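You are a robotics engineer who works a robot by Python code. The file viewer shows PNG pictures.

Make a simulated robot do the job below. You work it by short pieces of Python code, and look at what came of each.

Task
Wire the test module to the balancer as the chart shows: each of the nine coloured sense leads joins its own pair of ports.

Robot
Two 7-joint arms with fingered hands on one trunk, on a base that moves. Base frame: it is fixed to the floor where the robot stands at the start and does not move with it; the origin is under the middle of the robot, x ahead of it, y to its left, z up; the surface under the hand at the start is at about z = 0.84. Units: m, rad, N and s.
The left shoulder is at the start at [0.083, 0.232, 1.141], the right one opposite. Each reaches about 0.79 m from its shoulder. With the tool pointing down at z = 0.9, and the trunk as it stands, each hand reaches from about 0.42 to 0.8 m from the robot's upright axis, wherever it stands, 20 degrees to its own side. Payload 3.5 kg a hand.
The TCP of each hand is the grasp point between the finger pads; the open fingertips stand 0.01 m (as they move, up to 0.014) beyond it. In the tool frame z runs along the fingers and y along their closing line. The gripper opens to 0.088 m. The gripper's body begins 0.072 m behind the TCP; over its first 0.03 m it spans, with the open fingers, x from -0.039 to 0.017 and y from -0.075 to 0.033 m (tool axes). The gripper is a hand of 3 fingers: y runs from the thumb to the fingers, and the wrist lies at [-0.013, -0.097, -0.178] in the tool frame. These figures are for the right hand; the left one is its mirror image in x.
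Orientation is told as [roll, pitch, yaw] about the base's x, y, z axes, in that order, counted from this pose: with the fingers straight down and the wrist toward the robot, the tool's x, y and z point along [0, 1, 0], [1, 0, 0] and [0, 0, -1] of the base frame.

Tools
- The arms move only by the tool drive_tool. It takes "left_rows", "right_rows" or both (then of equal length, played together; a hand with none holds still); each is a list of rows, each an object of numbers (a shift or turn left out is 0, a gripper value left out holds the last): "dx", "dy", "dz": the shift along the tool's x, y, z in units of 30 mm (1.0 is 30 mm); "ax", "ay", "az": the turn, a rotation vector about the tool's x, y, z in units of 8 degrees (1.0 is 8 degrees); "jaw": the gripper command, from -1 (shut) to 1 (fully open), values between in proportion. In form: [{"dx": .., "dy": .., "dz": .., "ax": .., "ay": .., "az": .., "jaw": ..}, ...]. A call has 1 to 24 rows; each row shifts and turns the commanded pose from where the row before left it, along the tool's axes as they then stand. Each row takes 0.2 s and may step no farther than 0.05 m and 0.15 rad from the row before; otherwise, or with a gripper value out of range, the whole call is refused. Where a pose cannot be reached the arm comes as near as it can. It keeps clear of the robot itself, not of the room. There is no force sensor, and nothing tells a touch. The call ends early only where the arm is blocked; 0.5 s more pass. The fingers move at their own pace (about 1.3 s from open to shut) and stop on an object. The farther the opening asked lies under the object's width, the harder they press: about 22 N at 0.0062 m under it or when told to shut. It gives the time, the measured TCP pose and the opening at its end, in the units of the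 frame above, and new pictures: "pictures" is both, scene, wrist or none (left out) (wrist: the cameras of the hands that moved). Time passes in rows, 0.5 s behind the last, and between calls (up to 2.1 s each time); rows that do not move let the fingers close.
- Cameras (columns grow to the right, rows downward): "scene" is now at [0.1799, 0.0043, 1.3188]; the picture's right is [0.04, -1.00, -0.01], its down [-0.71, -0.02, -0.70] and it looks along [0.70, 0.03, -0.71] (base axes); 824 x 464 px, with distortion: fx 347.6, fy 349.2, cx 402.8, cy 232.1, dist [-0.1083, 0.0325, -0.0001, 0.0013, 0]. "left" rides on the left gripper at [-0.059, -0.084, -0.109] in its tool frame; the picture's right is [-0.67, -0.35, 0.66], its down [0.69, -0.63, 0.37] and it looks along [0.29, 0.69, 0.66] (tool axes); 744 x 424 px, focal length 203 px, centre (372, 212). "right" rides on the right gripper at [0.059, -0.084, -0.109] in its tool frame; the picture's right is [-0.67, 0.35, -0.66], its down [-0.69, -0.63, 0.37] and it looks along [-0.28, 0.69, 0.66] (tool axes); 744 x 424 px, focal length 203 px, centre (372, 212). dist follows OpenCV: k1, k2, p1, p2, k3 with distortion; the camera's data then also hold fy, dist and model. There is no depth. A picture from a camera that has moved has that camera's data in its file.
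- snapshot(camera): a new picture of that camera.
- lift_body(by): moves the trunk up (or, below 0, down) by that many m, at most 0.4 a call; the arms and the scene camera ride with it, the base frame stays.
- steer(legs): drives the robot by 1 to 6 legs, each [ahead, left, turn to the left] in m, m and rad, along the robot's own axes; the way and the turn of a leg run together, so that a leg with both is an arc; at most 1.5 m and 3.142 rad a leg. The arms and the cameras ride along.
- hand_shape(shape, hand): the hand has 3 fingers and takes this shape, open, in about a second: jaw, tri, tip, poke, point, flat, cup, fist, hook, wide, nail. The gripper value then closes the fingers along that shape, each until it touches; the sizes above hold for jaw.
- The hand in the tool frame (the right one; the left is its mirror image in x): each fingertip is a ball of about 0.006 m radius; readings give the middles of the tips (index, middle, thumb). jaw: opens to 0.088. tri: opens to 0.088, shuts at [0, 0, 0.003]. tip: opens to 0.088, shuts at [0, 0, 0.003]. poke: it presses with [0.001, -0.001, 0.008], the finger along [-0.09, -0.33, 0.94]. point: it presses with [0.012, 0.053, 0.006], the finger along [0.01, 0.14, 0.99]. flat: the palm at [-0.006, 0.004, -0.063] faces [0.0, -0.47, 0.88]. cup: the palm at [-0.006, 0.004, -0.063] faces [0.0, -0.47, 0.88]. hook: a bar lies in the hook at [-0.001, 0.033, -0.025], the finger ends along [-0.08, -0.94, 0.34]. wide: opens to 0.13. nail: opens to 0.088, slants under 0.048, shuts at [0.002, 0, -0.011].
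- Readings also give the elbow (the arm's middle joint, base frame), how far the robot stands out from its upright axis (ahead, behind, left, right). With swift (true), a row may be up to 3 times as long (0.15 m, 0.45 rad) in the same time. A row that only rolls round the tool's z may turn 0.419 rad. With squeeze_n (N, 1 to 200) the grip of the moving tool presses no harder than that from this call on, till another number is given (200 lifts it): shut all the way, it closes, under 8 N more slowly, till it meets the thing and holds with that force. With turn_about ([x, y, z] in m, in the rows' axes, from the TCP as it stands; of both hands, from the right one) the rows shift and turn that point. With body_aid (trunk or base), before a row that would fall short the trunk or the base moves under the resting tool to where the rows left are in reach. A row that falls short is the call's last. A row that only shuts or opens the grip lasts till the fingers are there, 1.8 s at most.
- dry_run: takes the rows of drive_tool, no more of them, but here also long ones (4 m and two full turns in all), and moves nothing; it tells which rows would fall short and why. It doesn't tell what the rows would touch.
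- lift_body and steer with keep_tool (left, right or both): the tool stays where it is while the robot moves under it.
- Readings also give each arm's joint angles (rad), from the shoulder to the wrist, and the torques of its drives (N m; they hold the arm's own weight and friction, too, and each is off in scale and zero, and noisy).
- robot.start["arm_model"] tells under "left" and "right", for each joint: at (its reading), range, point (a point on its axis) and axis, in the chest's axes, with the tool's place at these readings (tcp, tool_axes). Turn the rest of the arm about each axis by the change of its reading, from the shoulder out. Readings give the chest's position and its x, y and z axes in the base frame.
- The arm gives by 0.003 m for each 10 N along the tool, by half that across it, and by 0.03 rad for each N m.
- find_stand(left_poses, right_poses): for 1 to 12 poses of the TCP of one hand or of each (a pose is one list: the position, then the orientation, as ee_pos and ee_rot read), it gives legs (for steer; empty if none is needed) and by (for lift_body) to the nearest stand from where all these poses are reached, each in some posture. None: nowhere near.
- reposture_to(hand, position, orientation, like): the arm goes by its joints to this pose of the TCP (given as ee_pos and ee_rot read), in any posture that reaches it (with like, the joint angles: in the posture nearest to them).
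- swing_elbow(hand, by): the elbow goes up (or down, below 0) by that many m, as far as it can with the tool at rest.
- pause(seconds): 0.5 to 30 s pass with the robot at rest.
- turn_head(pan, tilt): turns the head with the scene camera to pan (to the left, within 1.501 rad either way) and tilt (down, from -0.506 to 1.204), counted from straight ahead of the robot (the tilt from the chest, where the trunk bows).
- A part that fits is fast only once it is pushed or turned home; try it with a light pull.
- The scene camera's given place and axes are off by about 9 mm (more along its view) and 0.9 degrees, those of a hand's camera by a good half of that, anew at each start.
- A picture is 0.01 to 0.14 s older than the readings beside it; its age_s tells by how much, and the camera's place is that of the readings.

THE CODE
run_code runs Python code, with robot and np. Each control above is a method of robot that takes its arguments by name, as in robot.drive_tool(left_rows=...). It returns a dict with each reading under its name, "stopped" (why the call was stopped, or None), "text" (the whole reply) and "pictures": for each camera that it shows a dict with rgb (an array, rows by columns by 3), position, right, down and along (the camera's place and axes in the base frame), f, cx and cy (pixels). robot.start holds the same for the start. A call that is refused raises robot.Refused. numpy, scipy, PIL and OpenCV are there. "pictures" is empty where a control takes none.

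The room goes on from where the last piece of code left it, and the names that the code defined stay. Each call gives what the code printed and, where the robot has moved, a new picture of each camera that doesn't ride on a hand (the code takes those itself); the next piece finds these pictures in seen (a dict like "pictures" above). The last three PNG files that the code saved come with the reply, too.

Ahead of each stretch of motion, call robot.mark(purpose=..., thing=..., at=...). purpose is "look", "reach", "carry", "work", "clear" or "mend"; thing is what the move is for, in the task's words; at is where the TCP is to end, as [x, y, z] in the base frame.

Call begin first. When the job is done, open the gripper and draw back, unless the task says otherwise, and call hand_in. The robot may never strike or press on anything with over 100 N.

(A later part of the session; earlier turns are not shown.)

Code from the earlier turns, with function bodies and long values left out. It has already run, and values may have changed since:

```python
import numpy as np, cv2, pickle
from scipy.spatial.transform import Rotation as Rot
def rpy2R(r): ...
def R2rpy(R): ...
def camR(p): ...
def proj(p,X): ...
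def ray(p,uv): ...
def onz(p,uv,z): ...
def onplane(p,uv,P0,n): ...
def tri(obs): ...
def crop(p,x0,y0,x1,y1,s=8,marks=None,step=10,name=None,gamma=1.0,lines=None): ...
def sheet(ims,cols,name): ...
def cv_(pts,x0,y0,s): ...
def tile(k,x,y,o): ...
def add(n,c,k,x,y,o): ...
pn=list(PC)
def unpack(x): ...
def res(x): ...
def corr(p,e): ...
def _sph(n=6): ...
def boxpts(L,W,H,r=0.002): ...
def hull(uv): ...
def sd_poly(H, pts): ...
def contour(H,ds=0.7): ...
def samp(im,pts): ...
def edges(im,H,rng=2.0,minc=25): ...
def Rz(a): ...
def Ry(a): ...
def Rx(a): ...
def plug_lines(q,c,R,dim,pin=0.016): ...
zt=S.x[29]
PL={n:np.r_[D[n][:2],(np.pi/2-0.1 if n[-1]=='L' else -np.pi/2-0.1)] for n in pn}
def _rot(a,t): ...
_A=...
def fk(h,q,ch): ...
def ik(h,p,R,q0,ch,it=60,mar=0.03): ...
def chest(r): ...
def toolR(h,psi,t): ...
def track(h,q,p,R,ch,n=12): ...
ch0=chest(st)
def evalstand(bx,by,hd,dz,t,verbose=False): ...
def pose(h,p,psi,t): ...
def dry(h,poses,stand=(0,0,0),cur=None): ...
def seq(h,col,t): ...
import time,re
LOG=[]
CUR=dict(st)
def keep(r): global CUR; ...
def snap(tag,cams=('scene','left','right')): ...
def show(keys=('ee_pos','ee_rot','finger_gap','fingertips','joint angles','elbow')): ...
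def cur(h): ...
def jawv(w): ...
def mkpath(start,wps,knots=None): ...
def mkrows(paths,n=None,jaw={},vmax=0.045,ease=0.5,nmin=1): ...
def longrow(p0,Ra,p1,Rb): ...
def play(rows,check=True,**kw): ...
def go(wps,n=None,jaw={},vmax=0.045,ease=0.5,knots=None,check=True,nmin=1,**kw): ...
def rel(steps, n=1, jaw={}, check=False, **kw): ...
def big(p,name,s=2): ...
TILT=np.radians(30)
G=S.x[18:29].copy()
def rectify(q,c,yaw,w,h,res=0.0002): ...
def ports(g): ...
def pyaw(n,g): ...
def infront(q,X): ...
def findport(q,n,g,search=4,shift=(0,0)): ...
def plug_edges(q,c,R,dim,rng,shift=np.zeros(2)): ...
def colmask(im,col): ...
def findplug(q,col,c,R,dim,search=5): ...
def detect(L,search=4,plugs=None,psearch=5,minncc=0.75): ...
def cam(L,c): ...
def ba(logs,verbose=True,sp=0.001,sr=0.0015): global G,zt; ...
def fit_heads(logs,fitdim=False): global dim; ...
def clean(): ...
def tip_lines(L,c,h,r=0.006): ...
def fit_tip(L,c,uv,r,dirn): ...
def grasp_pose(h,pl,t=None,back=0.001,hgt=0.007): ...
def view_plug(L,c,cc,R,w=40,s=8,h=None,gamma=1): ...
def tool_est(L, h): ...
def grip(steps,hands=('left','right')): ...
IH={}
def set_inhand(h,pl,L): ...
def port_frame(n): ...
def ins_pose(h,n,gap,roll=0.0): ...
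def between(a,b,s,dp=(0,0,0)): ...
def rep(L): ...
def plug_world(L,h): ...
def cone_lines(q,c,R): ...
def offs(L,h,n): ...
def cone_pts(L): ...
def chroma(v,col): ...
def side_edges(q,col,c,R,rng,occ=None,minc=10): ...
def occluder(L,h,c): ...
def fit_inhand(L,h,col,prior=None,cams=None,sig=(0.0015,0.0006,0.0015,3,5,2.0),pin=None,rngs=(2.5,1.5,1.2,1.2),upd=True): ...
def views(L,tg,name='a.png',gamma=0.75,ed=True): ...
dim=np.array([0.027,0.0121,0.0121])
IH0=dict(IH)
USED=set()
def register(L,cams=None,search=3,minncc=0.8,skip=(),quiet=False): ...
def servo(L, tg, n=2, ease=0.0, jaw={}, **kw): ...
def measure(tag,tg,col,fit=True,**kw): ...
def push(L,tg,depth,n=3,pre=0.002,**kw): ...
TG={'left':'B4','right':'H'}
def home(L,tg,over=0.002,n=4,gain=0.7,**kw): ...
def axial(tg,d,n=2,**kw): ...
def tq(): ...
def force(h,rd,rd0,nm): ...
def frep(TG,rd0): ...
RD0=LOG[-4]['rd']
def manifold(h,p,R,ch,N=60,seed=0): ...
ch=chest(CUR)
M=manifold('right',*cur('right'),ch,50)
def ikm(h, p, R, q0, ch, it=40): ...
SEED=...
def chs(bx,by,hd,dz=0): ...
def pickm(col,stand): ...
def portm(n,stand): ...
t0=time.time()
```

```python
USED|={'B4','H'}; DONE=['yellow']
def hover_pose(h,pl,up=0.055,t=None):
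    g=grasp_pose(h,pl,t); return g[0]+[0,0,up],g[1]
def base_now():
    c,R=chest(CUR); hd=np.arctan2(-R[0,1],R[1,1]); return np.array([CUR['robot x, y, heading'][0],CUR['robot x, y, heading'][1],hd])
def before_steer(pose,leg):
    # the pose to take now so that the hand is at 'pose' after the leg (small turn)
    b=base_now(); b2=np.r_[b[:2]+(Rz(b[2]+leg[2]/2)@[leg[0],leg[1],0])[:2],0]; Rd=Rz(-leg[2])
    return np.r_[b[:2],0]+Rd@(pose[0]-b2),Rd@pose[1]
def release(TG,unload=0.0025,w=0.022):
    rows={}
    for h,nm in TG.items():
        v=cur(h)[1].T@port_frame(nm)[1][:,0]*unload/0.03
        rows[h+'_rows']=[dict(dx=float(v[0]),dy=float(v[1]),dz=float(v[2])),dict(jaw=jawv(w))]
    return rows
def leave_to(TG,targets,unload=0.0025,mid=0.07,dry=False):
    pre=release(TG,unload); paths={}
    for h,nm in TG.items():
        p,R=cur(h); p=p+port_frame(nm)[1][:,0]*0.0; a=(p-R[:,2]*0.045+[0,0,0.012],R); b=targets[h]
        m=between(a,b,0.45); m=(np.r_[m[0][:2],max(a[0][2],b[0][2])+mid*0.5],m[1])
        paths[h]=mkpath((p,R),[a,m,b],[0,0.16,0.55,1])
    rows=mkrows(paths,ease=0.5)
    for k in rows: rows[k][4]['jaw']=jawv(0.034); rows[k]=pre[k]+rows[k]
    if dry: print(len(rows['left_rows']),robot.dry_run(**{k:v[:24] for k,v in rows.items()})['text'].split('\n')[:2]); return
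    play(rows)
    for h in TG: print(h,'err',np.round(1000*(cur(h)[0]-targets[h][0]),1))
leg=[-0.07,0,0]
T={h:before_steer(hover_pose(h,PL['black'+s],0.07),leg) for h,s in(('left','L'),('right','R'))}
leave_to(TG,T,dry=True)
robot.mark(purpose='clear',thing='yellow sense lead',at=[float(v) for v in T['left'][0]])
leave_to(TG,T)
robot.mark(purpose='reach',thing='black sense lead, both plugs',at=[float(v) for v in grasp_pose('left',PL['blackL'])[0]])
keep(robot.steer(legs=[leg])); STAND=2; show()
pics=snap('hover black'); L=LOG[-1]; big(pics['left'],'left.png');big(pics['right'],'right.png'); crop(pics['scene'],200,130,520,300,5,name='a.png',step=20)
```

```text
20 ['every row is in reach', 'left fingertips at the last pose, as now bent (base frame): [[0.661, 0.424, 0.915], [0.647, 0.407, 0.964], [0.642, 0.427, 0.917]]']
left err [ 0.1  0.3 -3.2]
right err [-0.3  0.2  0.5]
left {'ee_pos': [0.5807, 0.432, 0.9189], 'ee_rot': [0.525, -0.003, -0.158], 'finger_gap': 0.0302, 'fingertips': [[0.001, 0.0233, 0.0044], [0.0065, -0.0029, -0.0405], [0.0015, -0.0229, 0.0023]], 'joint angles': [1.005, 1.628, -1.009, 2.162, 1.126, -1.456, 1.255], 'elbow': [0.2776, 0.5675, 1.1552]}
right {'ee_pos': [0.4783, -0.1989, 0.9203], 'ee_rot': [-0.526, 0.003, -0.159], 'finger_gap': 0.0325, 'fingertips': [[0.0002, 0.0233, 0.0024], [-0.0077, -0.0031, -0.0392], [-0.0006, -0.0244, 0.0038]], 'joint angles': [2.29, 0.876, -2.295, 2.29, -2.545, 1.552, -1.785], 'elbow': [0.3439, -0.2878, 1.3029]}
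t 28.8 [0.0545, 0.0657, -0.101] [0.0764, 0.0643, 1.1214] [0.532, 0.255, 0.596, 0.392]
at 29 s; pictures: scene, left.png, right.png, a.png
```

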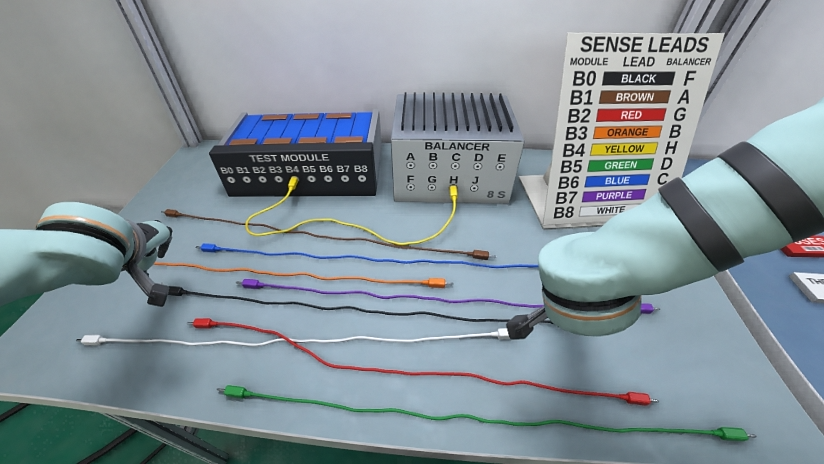

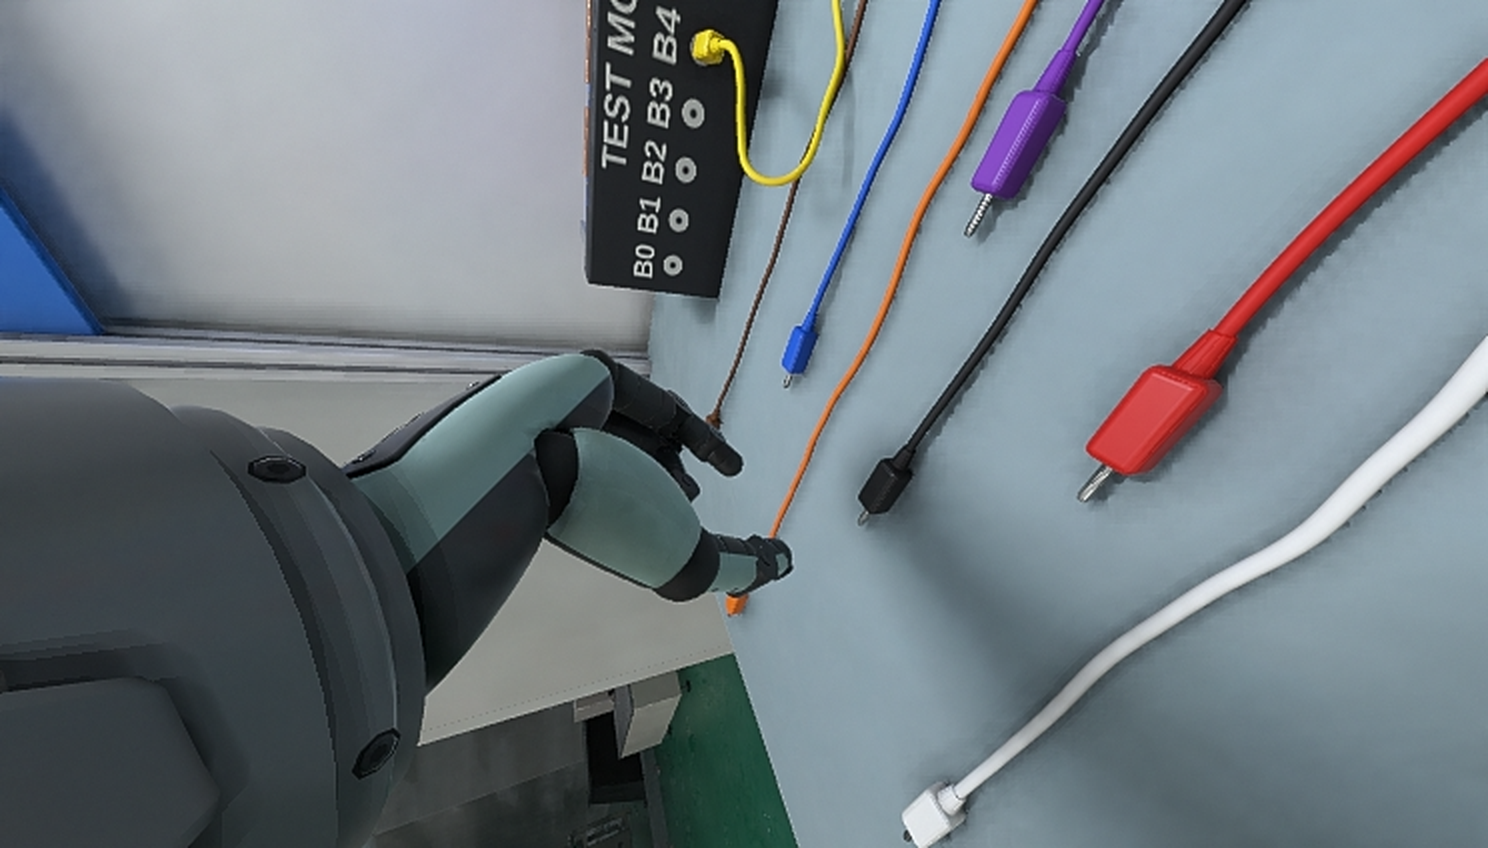

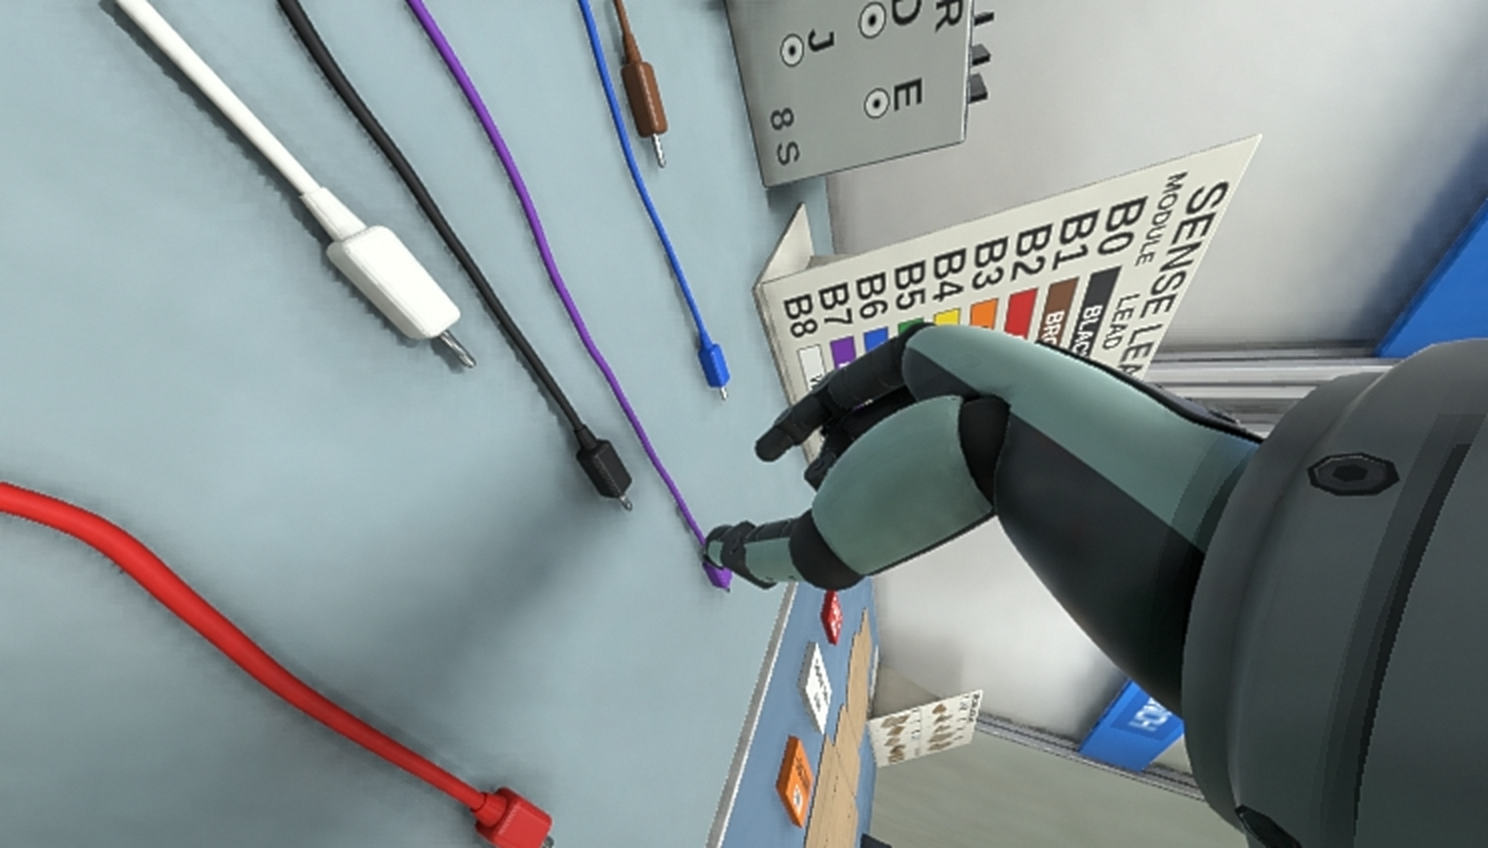

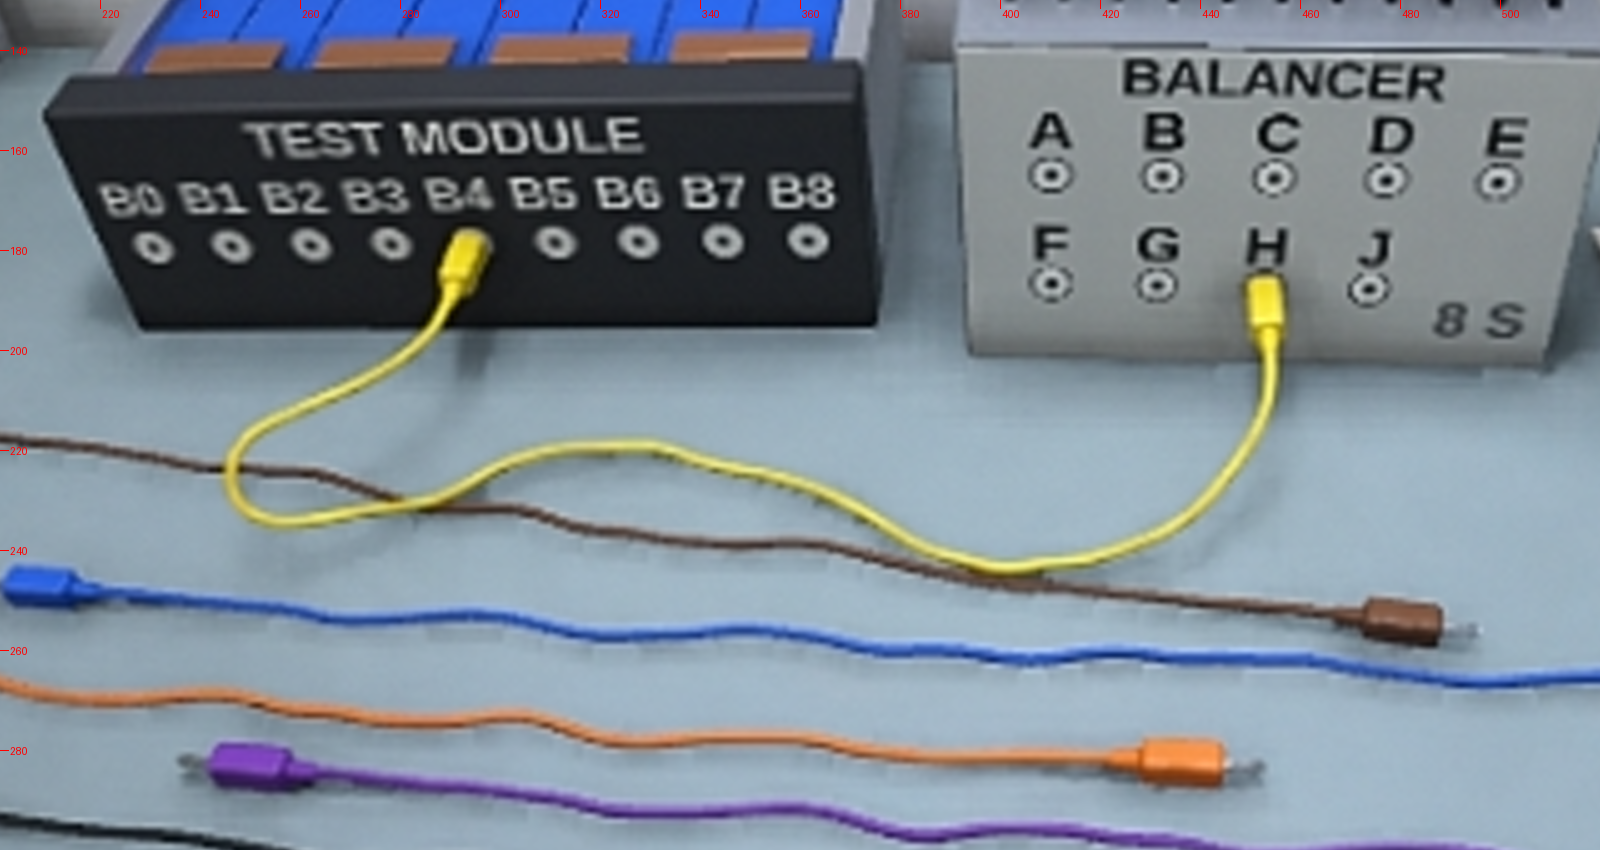

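```python
def left_plugs(): return [n for n in pn if n[:-1] not in DONE]
def refresh(L,plugs=None,bad={},verbose=True,logs=None):
    register(L,search=4,quiet=True)
    pls=plugs or left_plugs()
    for c in L['pics']:
        q=cam(L,c); pl={}
        for n in pls:
            if n in bad.get(c,()): continue
            f=findplug(q,n[:-1],np.r_[PL[n][:2],zt+0.006],Rz(PL[n][2]),dim,2 if c=='scene' else 4)
            if f and f[1]>0.7 and f[3]<0.45: pl[n]=f
        L['pl'][c]=pl
    if verbose: rep(L)
refresh(L,bad={'left':['brownL','orangeL'],'right':['purpleR'],'scene':['whiteR','blackL','blackR','blueR','purpleR','orangeL']})
CAL=[l for l in LOG if l['tag'] in('start','stand1','hover yellow','at yellow','pre yellow','near yellow','hover black')]
ba(CAL,sp=0.0015); fit_heads(CAL)
for n in('blackL','blackR'): print(n,PL[n][:2],np.degrees(PL[n][2]))
sheet([view_plug(L,h,np.r_[PL[n][:2],zt+0.006],Rz(PL[n][2]),30,10) for h,n in(('left','blackL'),('right','blackR'))],2,'a.png')
```

```text
scene B0 0.98(0.0 -0.0) B1 0.98(0.0 -0.0) B2 0.98(0.0 -0.1) B3 0.98(0.0 -0.1) B5 0.97(0.1 -0.0) B6 0.98(-0.0 -0.0) B7 0.98(-0.1 -0.0) B8 0.98(-0.0 -0.0) A 0.85(0.0 -0.1) B 0.81(-0.1 -0.1) C 0.89(-0.0 -0.0) D 0.84(-0.0 -0.1) E 0.89(-0.1 -0.1) F 0.89(-0.0 -0.1) G 0.89(-0.1 -0.0) J 0.85(-0.1 -0.1)
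      brownL 0.84(0.0 0.0)0.11 brownR 0.81(-0.0 -0.1)0.12 blueL 0.97(0.1 -0.2)0.06 orangeR 0.76(-0.0 -0.2)0.14 purpleL 0.93(0.1 -0.1)0.14 redL 0.87(-0.1 -0.4)0.09 redR 0.88(-0.1 -0.4)0.16 greenL 0.98(-0.2 -0.4)0.19 greenR 0.99(0.1 -0.3)0.23
left B0 0.97(-0.0 -0.1) B1 0.97(-0.0 -0.1) B2 0.97(0.0 -0.0) B3 0.98(-0.0 0.1)
      blueL 0.98(-0.2 -0.2)0.13 purpleL 1.00(-0.8 0.0)0.18 blackL 0.99(-0.4 -0.4)0.09 redL 0.98(-1.9 -0.6)0.15
right E 0.92(-0.2 -0.2) J 0.91(0.0 0.0)
      brownR 0.84(1.1 -0.3)0.12 blueR 0.93(0.5 -1.2)0.09 blackR 0.98(1.6 -2.4)0.16
rms 0.48747687891508673
{'scene': array([ -2.3,  -1.8,   5.9, -11.5,  -5.3,  12.3]), 'left': array([ 1.4, -2.3, -5.3, -2.3, 12.7, -0. ]), 'right': array([-6.1,  4. ,  2. , -6.8, -2.6, -5.3])}
G [ 0.8201  0.2494  0.8886 -0.0895  0.035   0.769  -0.0704  0.9346  0.8826 -0.1117  0.042 ] 0.8411699667358757 [ 0.     -0.0001 -0.0004]
sd [0.9 1.  0.9 1.2 1.1 0.9 0.7 0.5 0.6 1.2 0.9 0.9 0.7 0.5 0.6 1.1 0.8 0.8 0.5 0.3 0.7 1.2 0.  0.5 0.3 0.7 0.7 1.3 0.  0.7]
  start scene [-0.3 -0.4  0.5 -0.5 -0.   0.1] rms 0.28
  start left [ 0.5 -0.2  0.4 -0.3  0.3 -0.5] rms 0.37
  start right [-0.4 -0.1  0.3  0.5 -0.4 -0.4] rms 0.34
  stand1 scene [ 0.4  0.4 -0.6  0.4 -0.3  0.3] rms 0.25
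  stand1 left [ 0.1  0.3 -1.  -0.8  0.2 -0.2] rms 0.58
  stand1 right [ 0.   0.2 -0.5  0.7 -0.2 -0.2] rms 0.36
  hover yellow scene [-0.2 -0.2  0.8 -0.2  0.1 -0.1] rms 0.22
  hover yellow left [ 0.6 -0.4 -0.   0.   0.3  0.3] rms 0.82
  hover yellow right [-0.1 -0.2  0.3  0.3  0.2 -0.4] rms 0.44
  at yellow scene [-0.  -0.1  0.7 -0.2  0.1  0. ] rms 0.19
  at yellow left [ 0.1 -0.5  0.9  0.   0.1  0.1] rms 0.58
  at yellow right [ 0.1 -0.3 -0.2  0.3 -0.1  0. ] rms 0.54
  pre yellow scene [ 0.  -0.1  0.2 -0.1  0.2 -0.1] rms 0.37
  pre yellow left [-0.3  1.   0.3  0.6 -0.5  0.1] rms 0.82
  pre yellow right [ 0.4  0.6  0.9 -1.  -0.  -0.5] rms 0.49
  near yellow scene [-0.  -0.   0.3 -0.   0.1 -0.2] rms 0.60
  near yellow left [ 0.   0.1  0.4 -0.2  0.9  0.6] rms 0.36
  near yellow right [-0.6 -1.3  0.7 -1.7  0.1  0.8] rms 1.16
  hover black scene [ 0.   0.3 -1.7  0.5 -0.3  0.2] rms 0.22
  hover black left [-1.2 -0.3 -1.8  0.5 -0.8 -0.4] rms 0.17
  hover black right [ 0.5  1.3 -2.2  0.2  0.4  0.5] rms 0.53
blackL [0.5824 0.4338] 81.07466650257629
blackR [ 0.4781 -0.2014] -99.93764010792616
at 29 s; pictures: a.png
```

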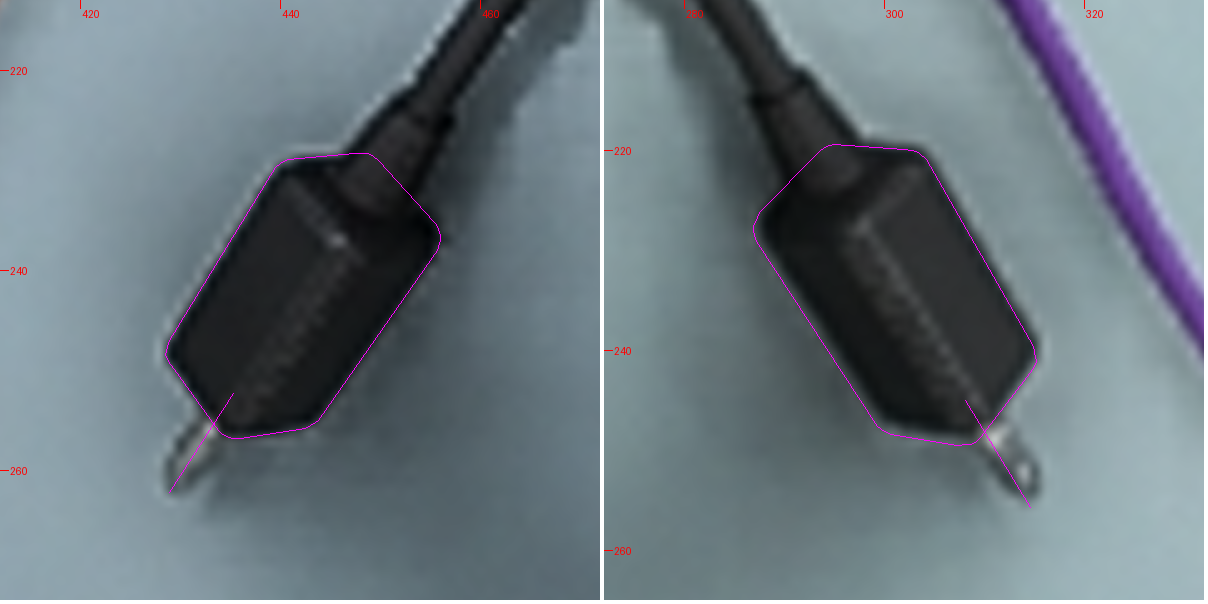

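```python
def locate(L,h,n,search=4):
    # plug pose on the table as this hand's camera sees it, in the frame of tool_est
    q=cam(L,h); v=PL[n].copy()
    f=findplug(q,n[:-1],np.r_[v[:2],zt+0.006],Rz(v[2]),dim,search)
    if f: v[:2]=onz(q,f[0],zt+0.006)[0][:2]
    return v,f
def descend(L,col,w=0.028,n=5,t=None,hgt=0.0065):
    T={}
    for h,s in(('left','L'),('right','R')):
        g=grasp_pose(h,PL[col+s],t,hgt=hgt); T[h]=[(g[0]+[0,0,0.02],g[1]),g]
    robot.mark(purpose='reach',thing=col+' sense lead, both plugs',at=[float(v) for v in T['left'][-1][0]])
    rows=mkrows({h:mkpath(tool_est(L,h),w_) for h,w_ in T.items()},n,{h:jawv(w) for h in T},0.045,0.9); play(rows)
    snap('at '+col); L2=LOG[-1]; return check_at(L2,col)
def check_at(L2,col):
    register(L2,quiet=True,search=4); out={}
    for h,s in(('left','L'),('right','R')):
        n=col+s; q=cam(L2,h); v=PL[n]; cc=np.r_[v[:2],zt+0.006]
        f=findplug(q,col,cc,Rz(v[2]),dim,4)
        p,R=tool_est(L2,h); pc=p+R@[0,0,0.003]; d=np.zeros(3)
        if f:
            r=ray(q,f[0])[0]; X=q['position']+r*((cc-q['position'])@r); d=X-cc
        out[h]=Rz(v[2]).T@(pc-d-np.r_[v[:2],zt]); L2.setdefault('d',{})[h]=d
        print(h,'pinch in plug frame mm',np.round(out[h]*1000,1),'shift',None if f is None else (np.round(f[2],1),round(f[1],2),round(f[3],2)),'reg',np.round(L2['e'][h]*1000,1),list(L2['po'][h]))
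    sheet([view_plug(L2,h,np.r_[PL[col+s][:2],zt+0.006]+L2['d'][h],Rz(PL[col+s][2]),50,7,h,0.7) for h,s in(('left','L'),('right','R'))],2,'a.png')
    return L2,out
L,out=descend(L,'black',w=0.027)
```

```text
left pinch in plug frame mm [-0.9 -3.1  6.4] shift (array([1. , 0.4]), np.float32(0.97), np.float64(0.14)) reg [-0.4 -0.3  0.2  0.1 -0.2  0.1] ['B0', 'B1', 'B2', 'B3']
right pinch in plug frame mm [-0.9  0.9  5.4] shift (array([ 0.8, -0.6]), np.float32(0.99), np.float64(0.13)) reg [-0.6  0.   0.4 -0.1 -0.3 -0.2] ['E']
at 30 s; pictures: scene, a.png
```

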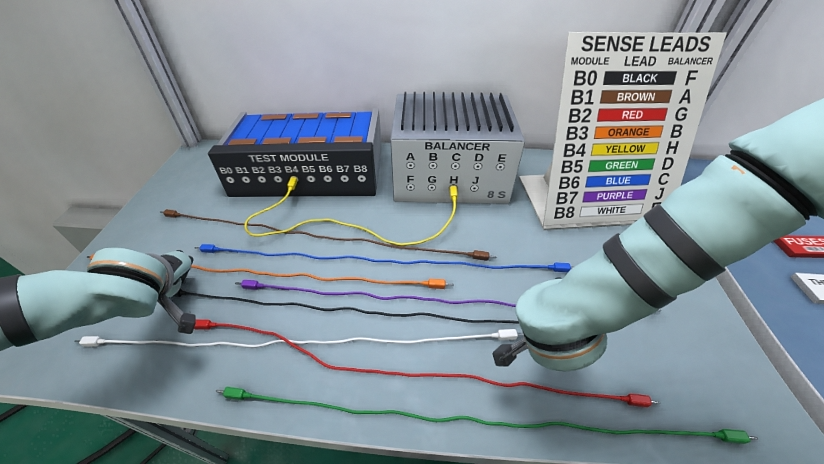

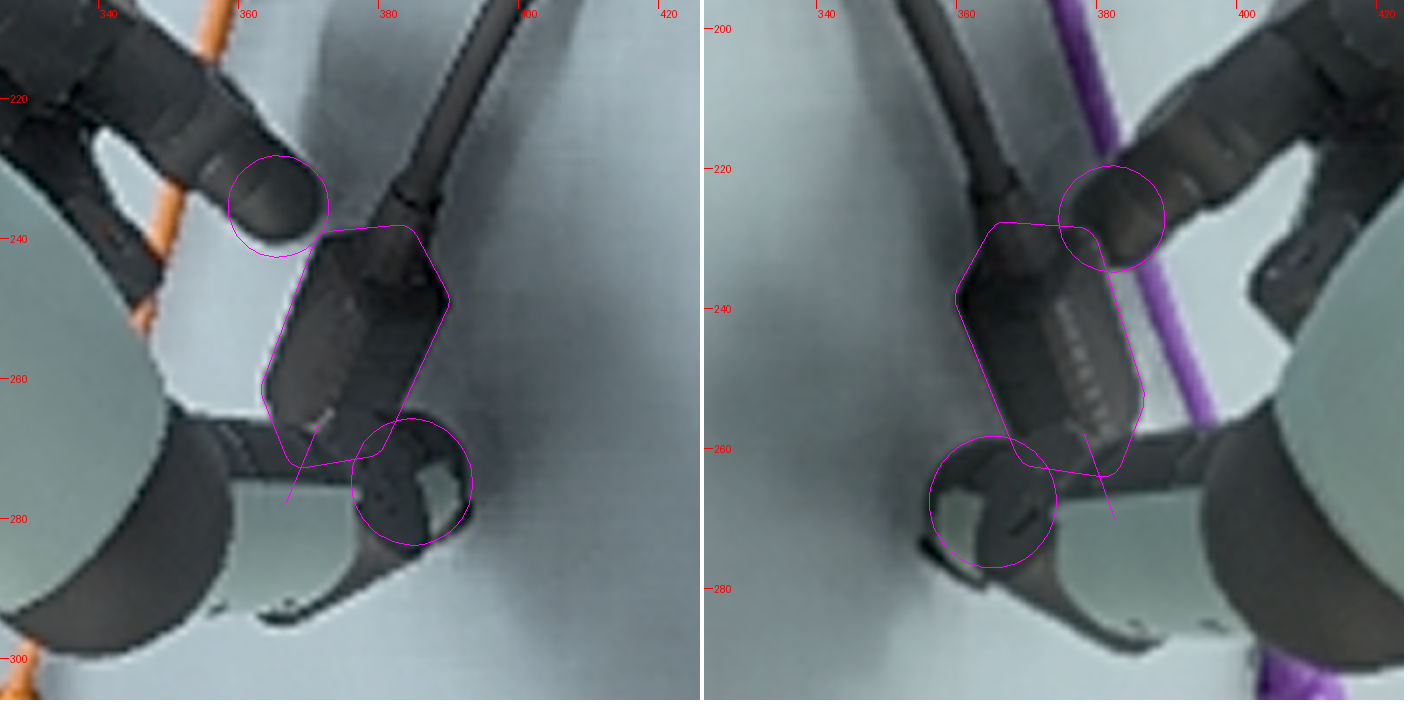

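```python
def close_on(L,out,col,hgt=0.0066):
    steps={h:Rz(PL[col+s][2])@(np.array([-0.001,0,hgt])-out[h]) for h,s in(('left','L'),('right','R'))}
    for h,s in(('left','L'),('right','R')):
        p,R=tool_est(L,h); p=p+steps[h]; v=PL[col+s]; c=R.T@(np.r_[v[:2],zt+0.006]+L['d'][h]-p); c[1]=0
        IH[h]=(c,R.T@Rz(v[2])); IH0[h]=IH[h]
    if max(np.linalg.norm(v) for v in steps.values())<0.0011: steps={}
    grip(steps); print('gaps',CUR['left_finger_gap'],CUR['right_finger_gap'],{h:IH[h][0] for h in IH})
    snap('grip '+col); L2=LOG[-1]; register(L2,quiet=True)
    sheet([view_plug(L2,h,*plug_world(L2,h),40,8,None,0.6) for h in('left','right')],2,'a.png'); return L2
L=close_on(L,out,'black')
```

```text
gaps 0.013 0.0093 {'left': array([0.0006, 0.    , 0.004 ]), 'right': array([-0.0006,  0.    ,  0.004 ])}
at 31 s; pictures: scene, a.png
```

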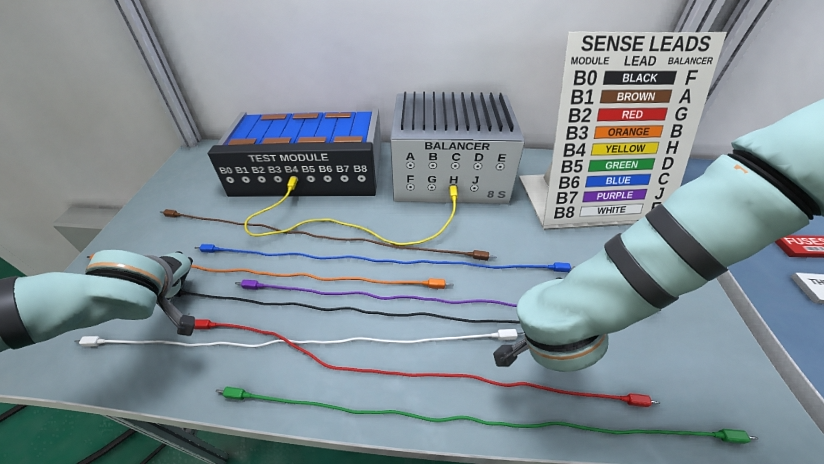

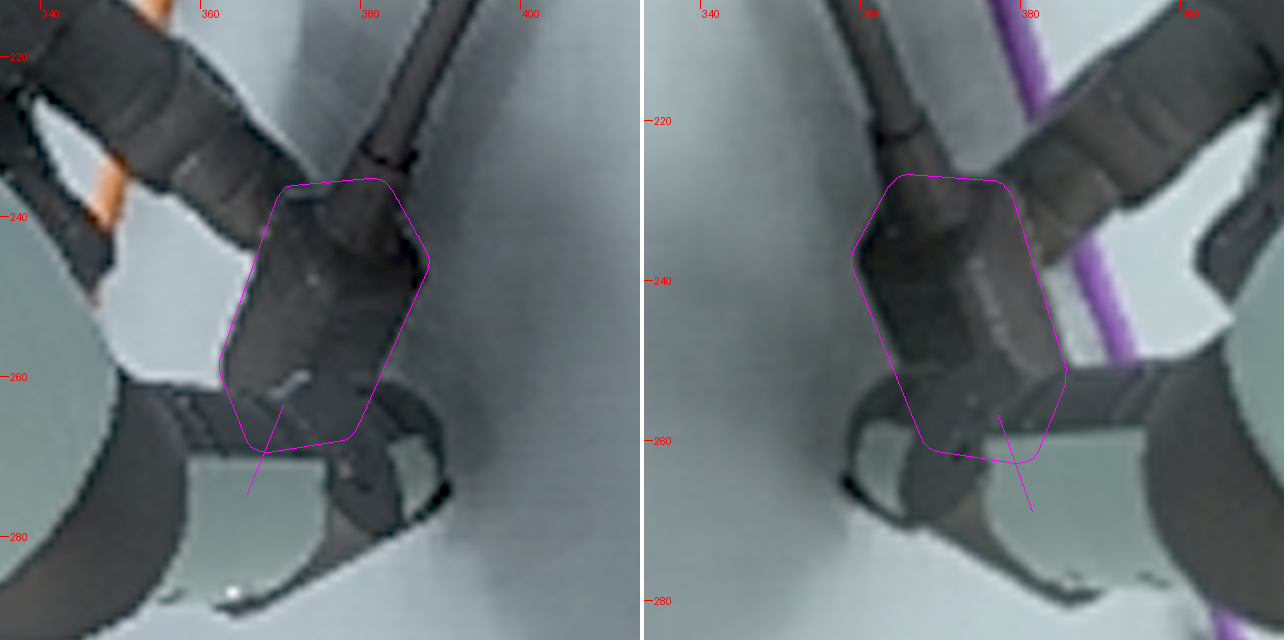

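```python
show(('ee_pos','finger_gap','fingertips','joint torques')); print(LOG[-2]['rd']['left_joint torques'],LOG[-2]['rd']['right_joint torques'])
rel({'left':[0,0,0.0015],'right':[0,0,0.0015]},n=1)
show(('ee_pos','finger_gap','fingertips','joint torques'))
snap('grip2 black'); L=LOG[-1]; register(L,quiet=True)
sheet([view_plug(L,h,*plug_world(L,h),40,8,None,0.6) for h in('left','right')],2,'a.png')
```

```text
left {'ee_pos': [0.5803, 0.4323, 0.851], 'finger_gap': 0.013, 'fingertips': [[-0.0005, 0.0145, 0.0045], [0.0072, -0.0031, -0.039], [0.0001, -0.0133, 0.0027]], 'joint torques': [5.63, 6.11, 4.13, 0.27, 0.29, 0.03, 0.02]}
right {'ee_pos': [0.4782, -0.1994, 0.8502], 'finger_gap': 0.0093, 'fingertips': [[-0.0002, 0.0122, 0.0043], [-0.0077, -0.0032, -0.0399], [0.0004, -0.0139, 0.0033]], 'joint torques': [7.88, 3.53, 1.76, -0.52, 0.21, -0.12, -0.06]}
t 31.2 [0.0549, 0.0657, -0.101] [0.078, 0.0643, 1.1221] [0.525, 0.254, 0.591, 0.369]
[5.73, 6.08, 4.67, 1.15, 0.16, 0.11, 0.04] [7.27, 2.76, 1.96, -0.67, -0.05, -0.31, 0.0]
left {'ee_pos': [0.5816, 0.4304, 0.8503], 'finger_gap': 0.0064, 'fingertips': [[-0.0009, 0.0088, 0.0041], [0.0074, -0.0031, -0.0408], [0.0001, -0.0099, 0.0021]], 'joint torques': [6.94, 6.32, 5.15, 0.71, 0.04, -0.13, -0.01]}
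right {'ee_pos': [0.4793, -0.1982, 0.8522], 'finger_gap': 0.0062, 'fingertips': [[0.0021, 0.0097, 0.0047], [-0.0083, -0.0027, -0.0436], [0.0002, -0.0101, 0.0018]], 'joint torques': [9.11, 3.96, 2.19, -0.95, -0.23, -0.01, -0.07]}
t 31.9 [0.0549, 0.0657, -0.101] [0.0782, 0.0636, 1.1217] [0.523, 0.254, 0.592, 0.369]
at 32 s; pictures: scene, a.png
```

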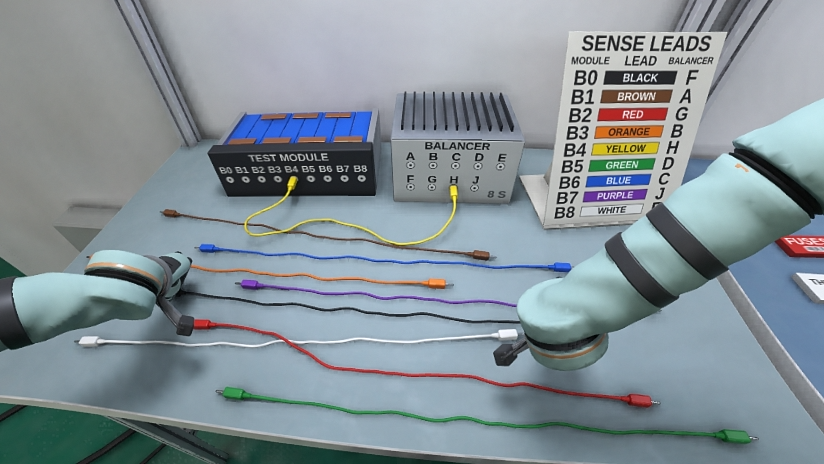

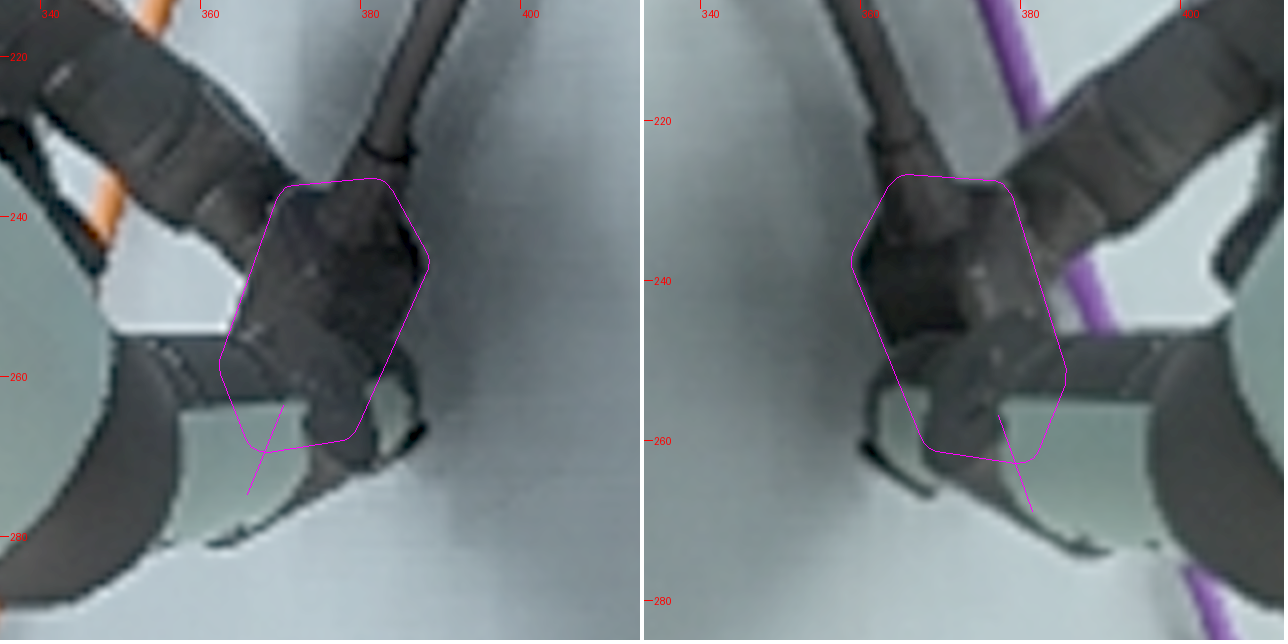

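```python
def leg_to(x,y,hd):
    b=base_now(); d=Rz(-(b[2]+hd)/2)@np.array([x-b[0],y-b[1],0]); return [float(d[0]),float(d[1]),float(hd-b[2])]
TG={'left':'B0','right':'F'}
leg=leg_to(0.135,0.075,-0.1); leg[2]=0.0; print(leg)
A={h:cur(h) for h in TG}; B={h:ins_pose(h,TG[h],0.04) for h in TG}
W={}
for h in TG:
    m=between(A[h],B[h],0.3); m=(np.r_[A[h][0][:2]+[0.07,-0.015 if h=='left' else 0.04],0.985],m[1])
    W[h]=[(A[h][0]+[0.003,-0.002 if h=='left' else 0.002,0.04],A[h][1]),m]
robot.mark(purpose='carry',thing='black sense lead to B0 and F',at=[float(v) for v in B['left'][0]])
go(W,knots=[0,0.35,1],ease=0.6)
keep(robot.steer(legs=[leg])); STAND=3
W={}
for h in TG:
    a=cur(h); b=B[h]; m=between(a,b,0.75); m=(np.r_[m[0][:2],0.965],m[1]); W[h]=[m,b]
go(W,knots=[0,0.62,1],ease=0.5); show()
L=measure('pre black',TG,'black',search=4); big(L['pics']['left'],'left.png');big(L['pics']['right'],'right.png')
```

```text
[0.07878725220697928, 0.017177569376190503, 0.0]
left rows 7 err mm [-0.8  2.4 -1.8] deg [0.05 0.16 0.25] gap 0.0063
right rows 7 err mm [-0.8 -0.1  1.8] deg [-0.17  0.26 -0.35] gap 0.0064
left rows 12 err mm [-0.  -0.4  0.3] deg [ 0.11 -0.12  0.04] gap 0.0053
right rows 12 err mm [ 1.3  0.3 -0.5] deg [-0.09  0.01  0.09] gap 0.0078
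left {'ee_pos': [0.7629, 0.3947, 0.8921], 'ee_rot': [0.527, -0.003, -1.661], 'finger_gap': 0.0053, 'fingertips': [[-0.0001, 0.0082, 0.0046], [0.0067, -0.0018, -0.0487], [-0.0001, -0.0106, 0.0022]], 'joint angles': [0.923, 1.304, -0.745, 1.312, 2.438, -1.155, -1.484], 'elbow': [0.4061, 0.5497, 1.0775]}
right {'ee_pos': [0.7101, 0.0212, 0.8853], 'ee_rot': [-0.525, 0.001, 1.463], 'finger_gap': 0.0078, 'fingertips': [[0.0002, 0.0101, 0.0028], [-0.0084, -0.0013, -0.0503], [0.002, -0.0097, 0.0018]], 'joint angles': [2.056, 0.651, -2.166, 1.62, -2.332, 0.079, -2.658], 'elbow': [0.4721, -0.232, 1.2287]}
t 40.2 [0.1305, 0.0765, -0.097] [0.1577, 0.0748, 1.1203] [0.61, 0.25, 0.565, 0.342]
 reg scene [-0.1  0.   0.7 -0.   0.3 -0.2] B0:0.0 B1:0.0 B2:0.0 B3:0.1 B5:0.0 B6:0.0 B7:0.1 B8:0.0 A:0.0
 reg left [-0.1  0.7 -0.1 -0.3  0.3  0.3] B0:0.0 B6:0.0 B7:0.0 B8:0.0
 reg right [-0.4  0.3  1.6 -1.3 -1.1 -0.3] B0:0.1 B1:0.1 A:0.1 B:0.0 F:0.0 G:0.0
left fit d(mm) [ 0.99  0.02 -0.2 ] roll,pitch-down,yaw [ 2.3 -3.3 -0.2] tip sd [0.53 0.38] {'scene': [25, 10], 'left': [60, 22], 'right': [46, 12]}
left B0 tip (in,left,up) mm [-38.58   0.04   1.89] yaw,pitch-up deg [-0.28  3.41]
right fit d(mm) [-1.76 -0.26  0.04] roll,pitch-down,yaw [-0.   2.3 -4.4] tip sd [0.71 0.42] {'scene': [15, 4], 'left': [42, 13], 'right': [74, 25]}
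right F tip (in,left,up) mm [-39.45  -1.34  -2.74] yaw,pitch-up deg [-4.37 -2.25]
at 40 s; pictures: scene, a.png, left.png, right.png
```

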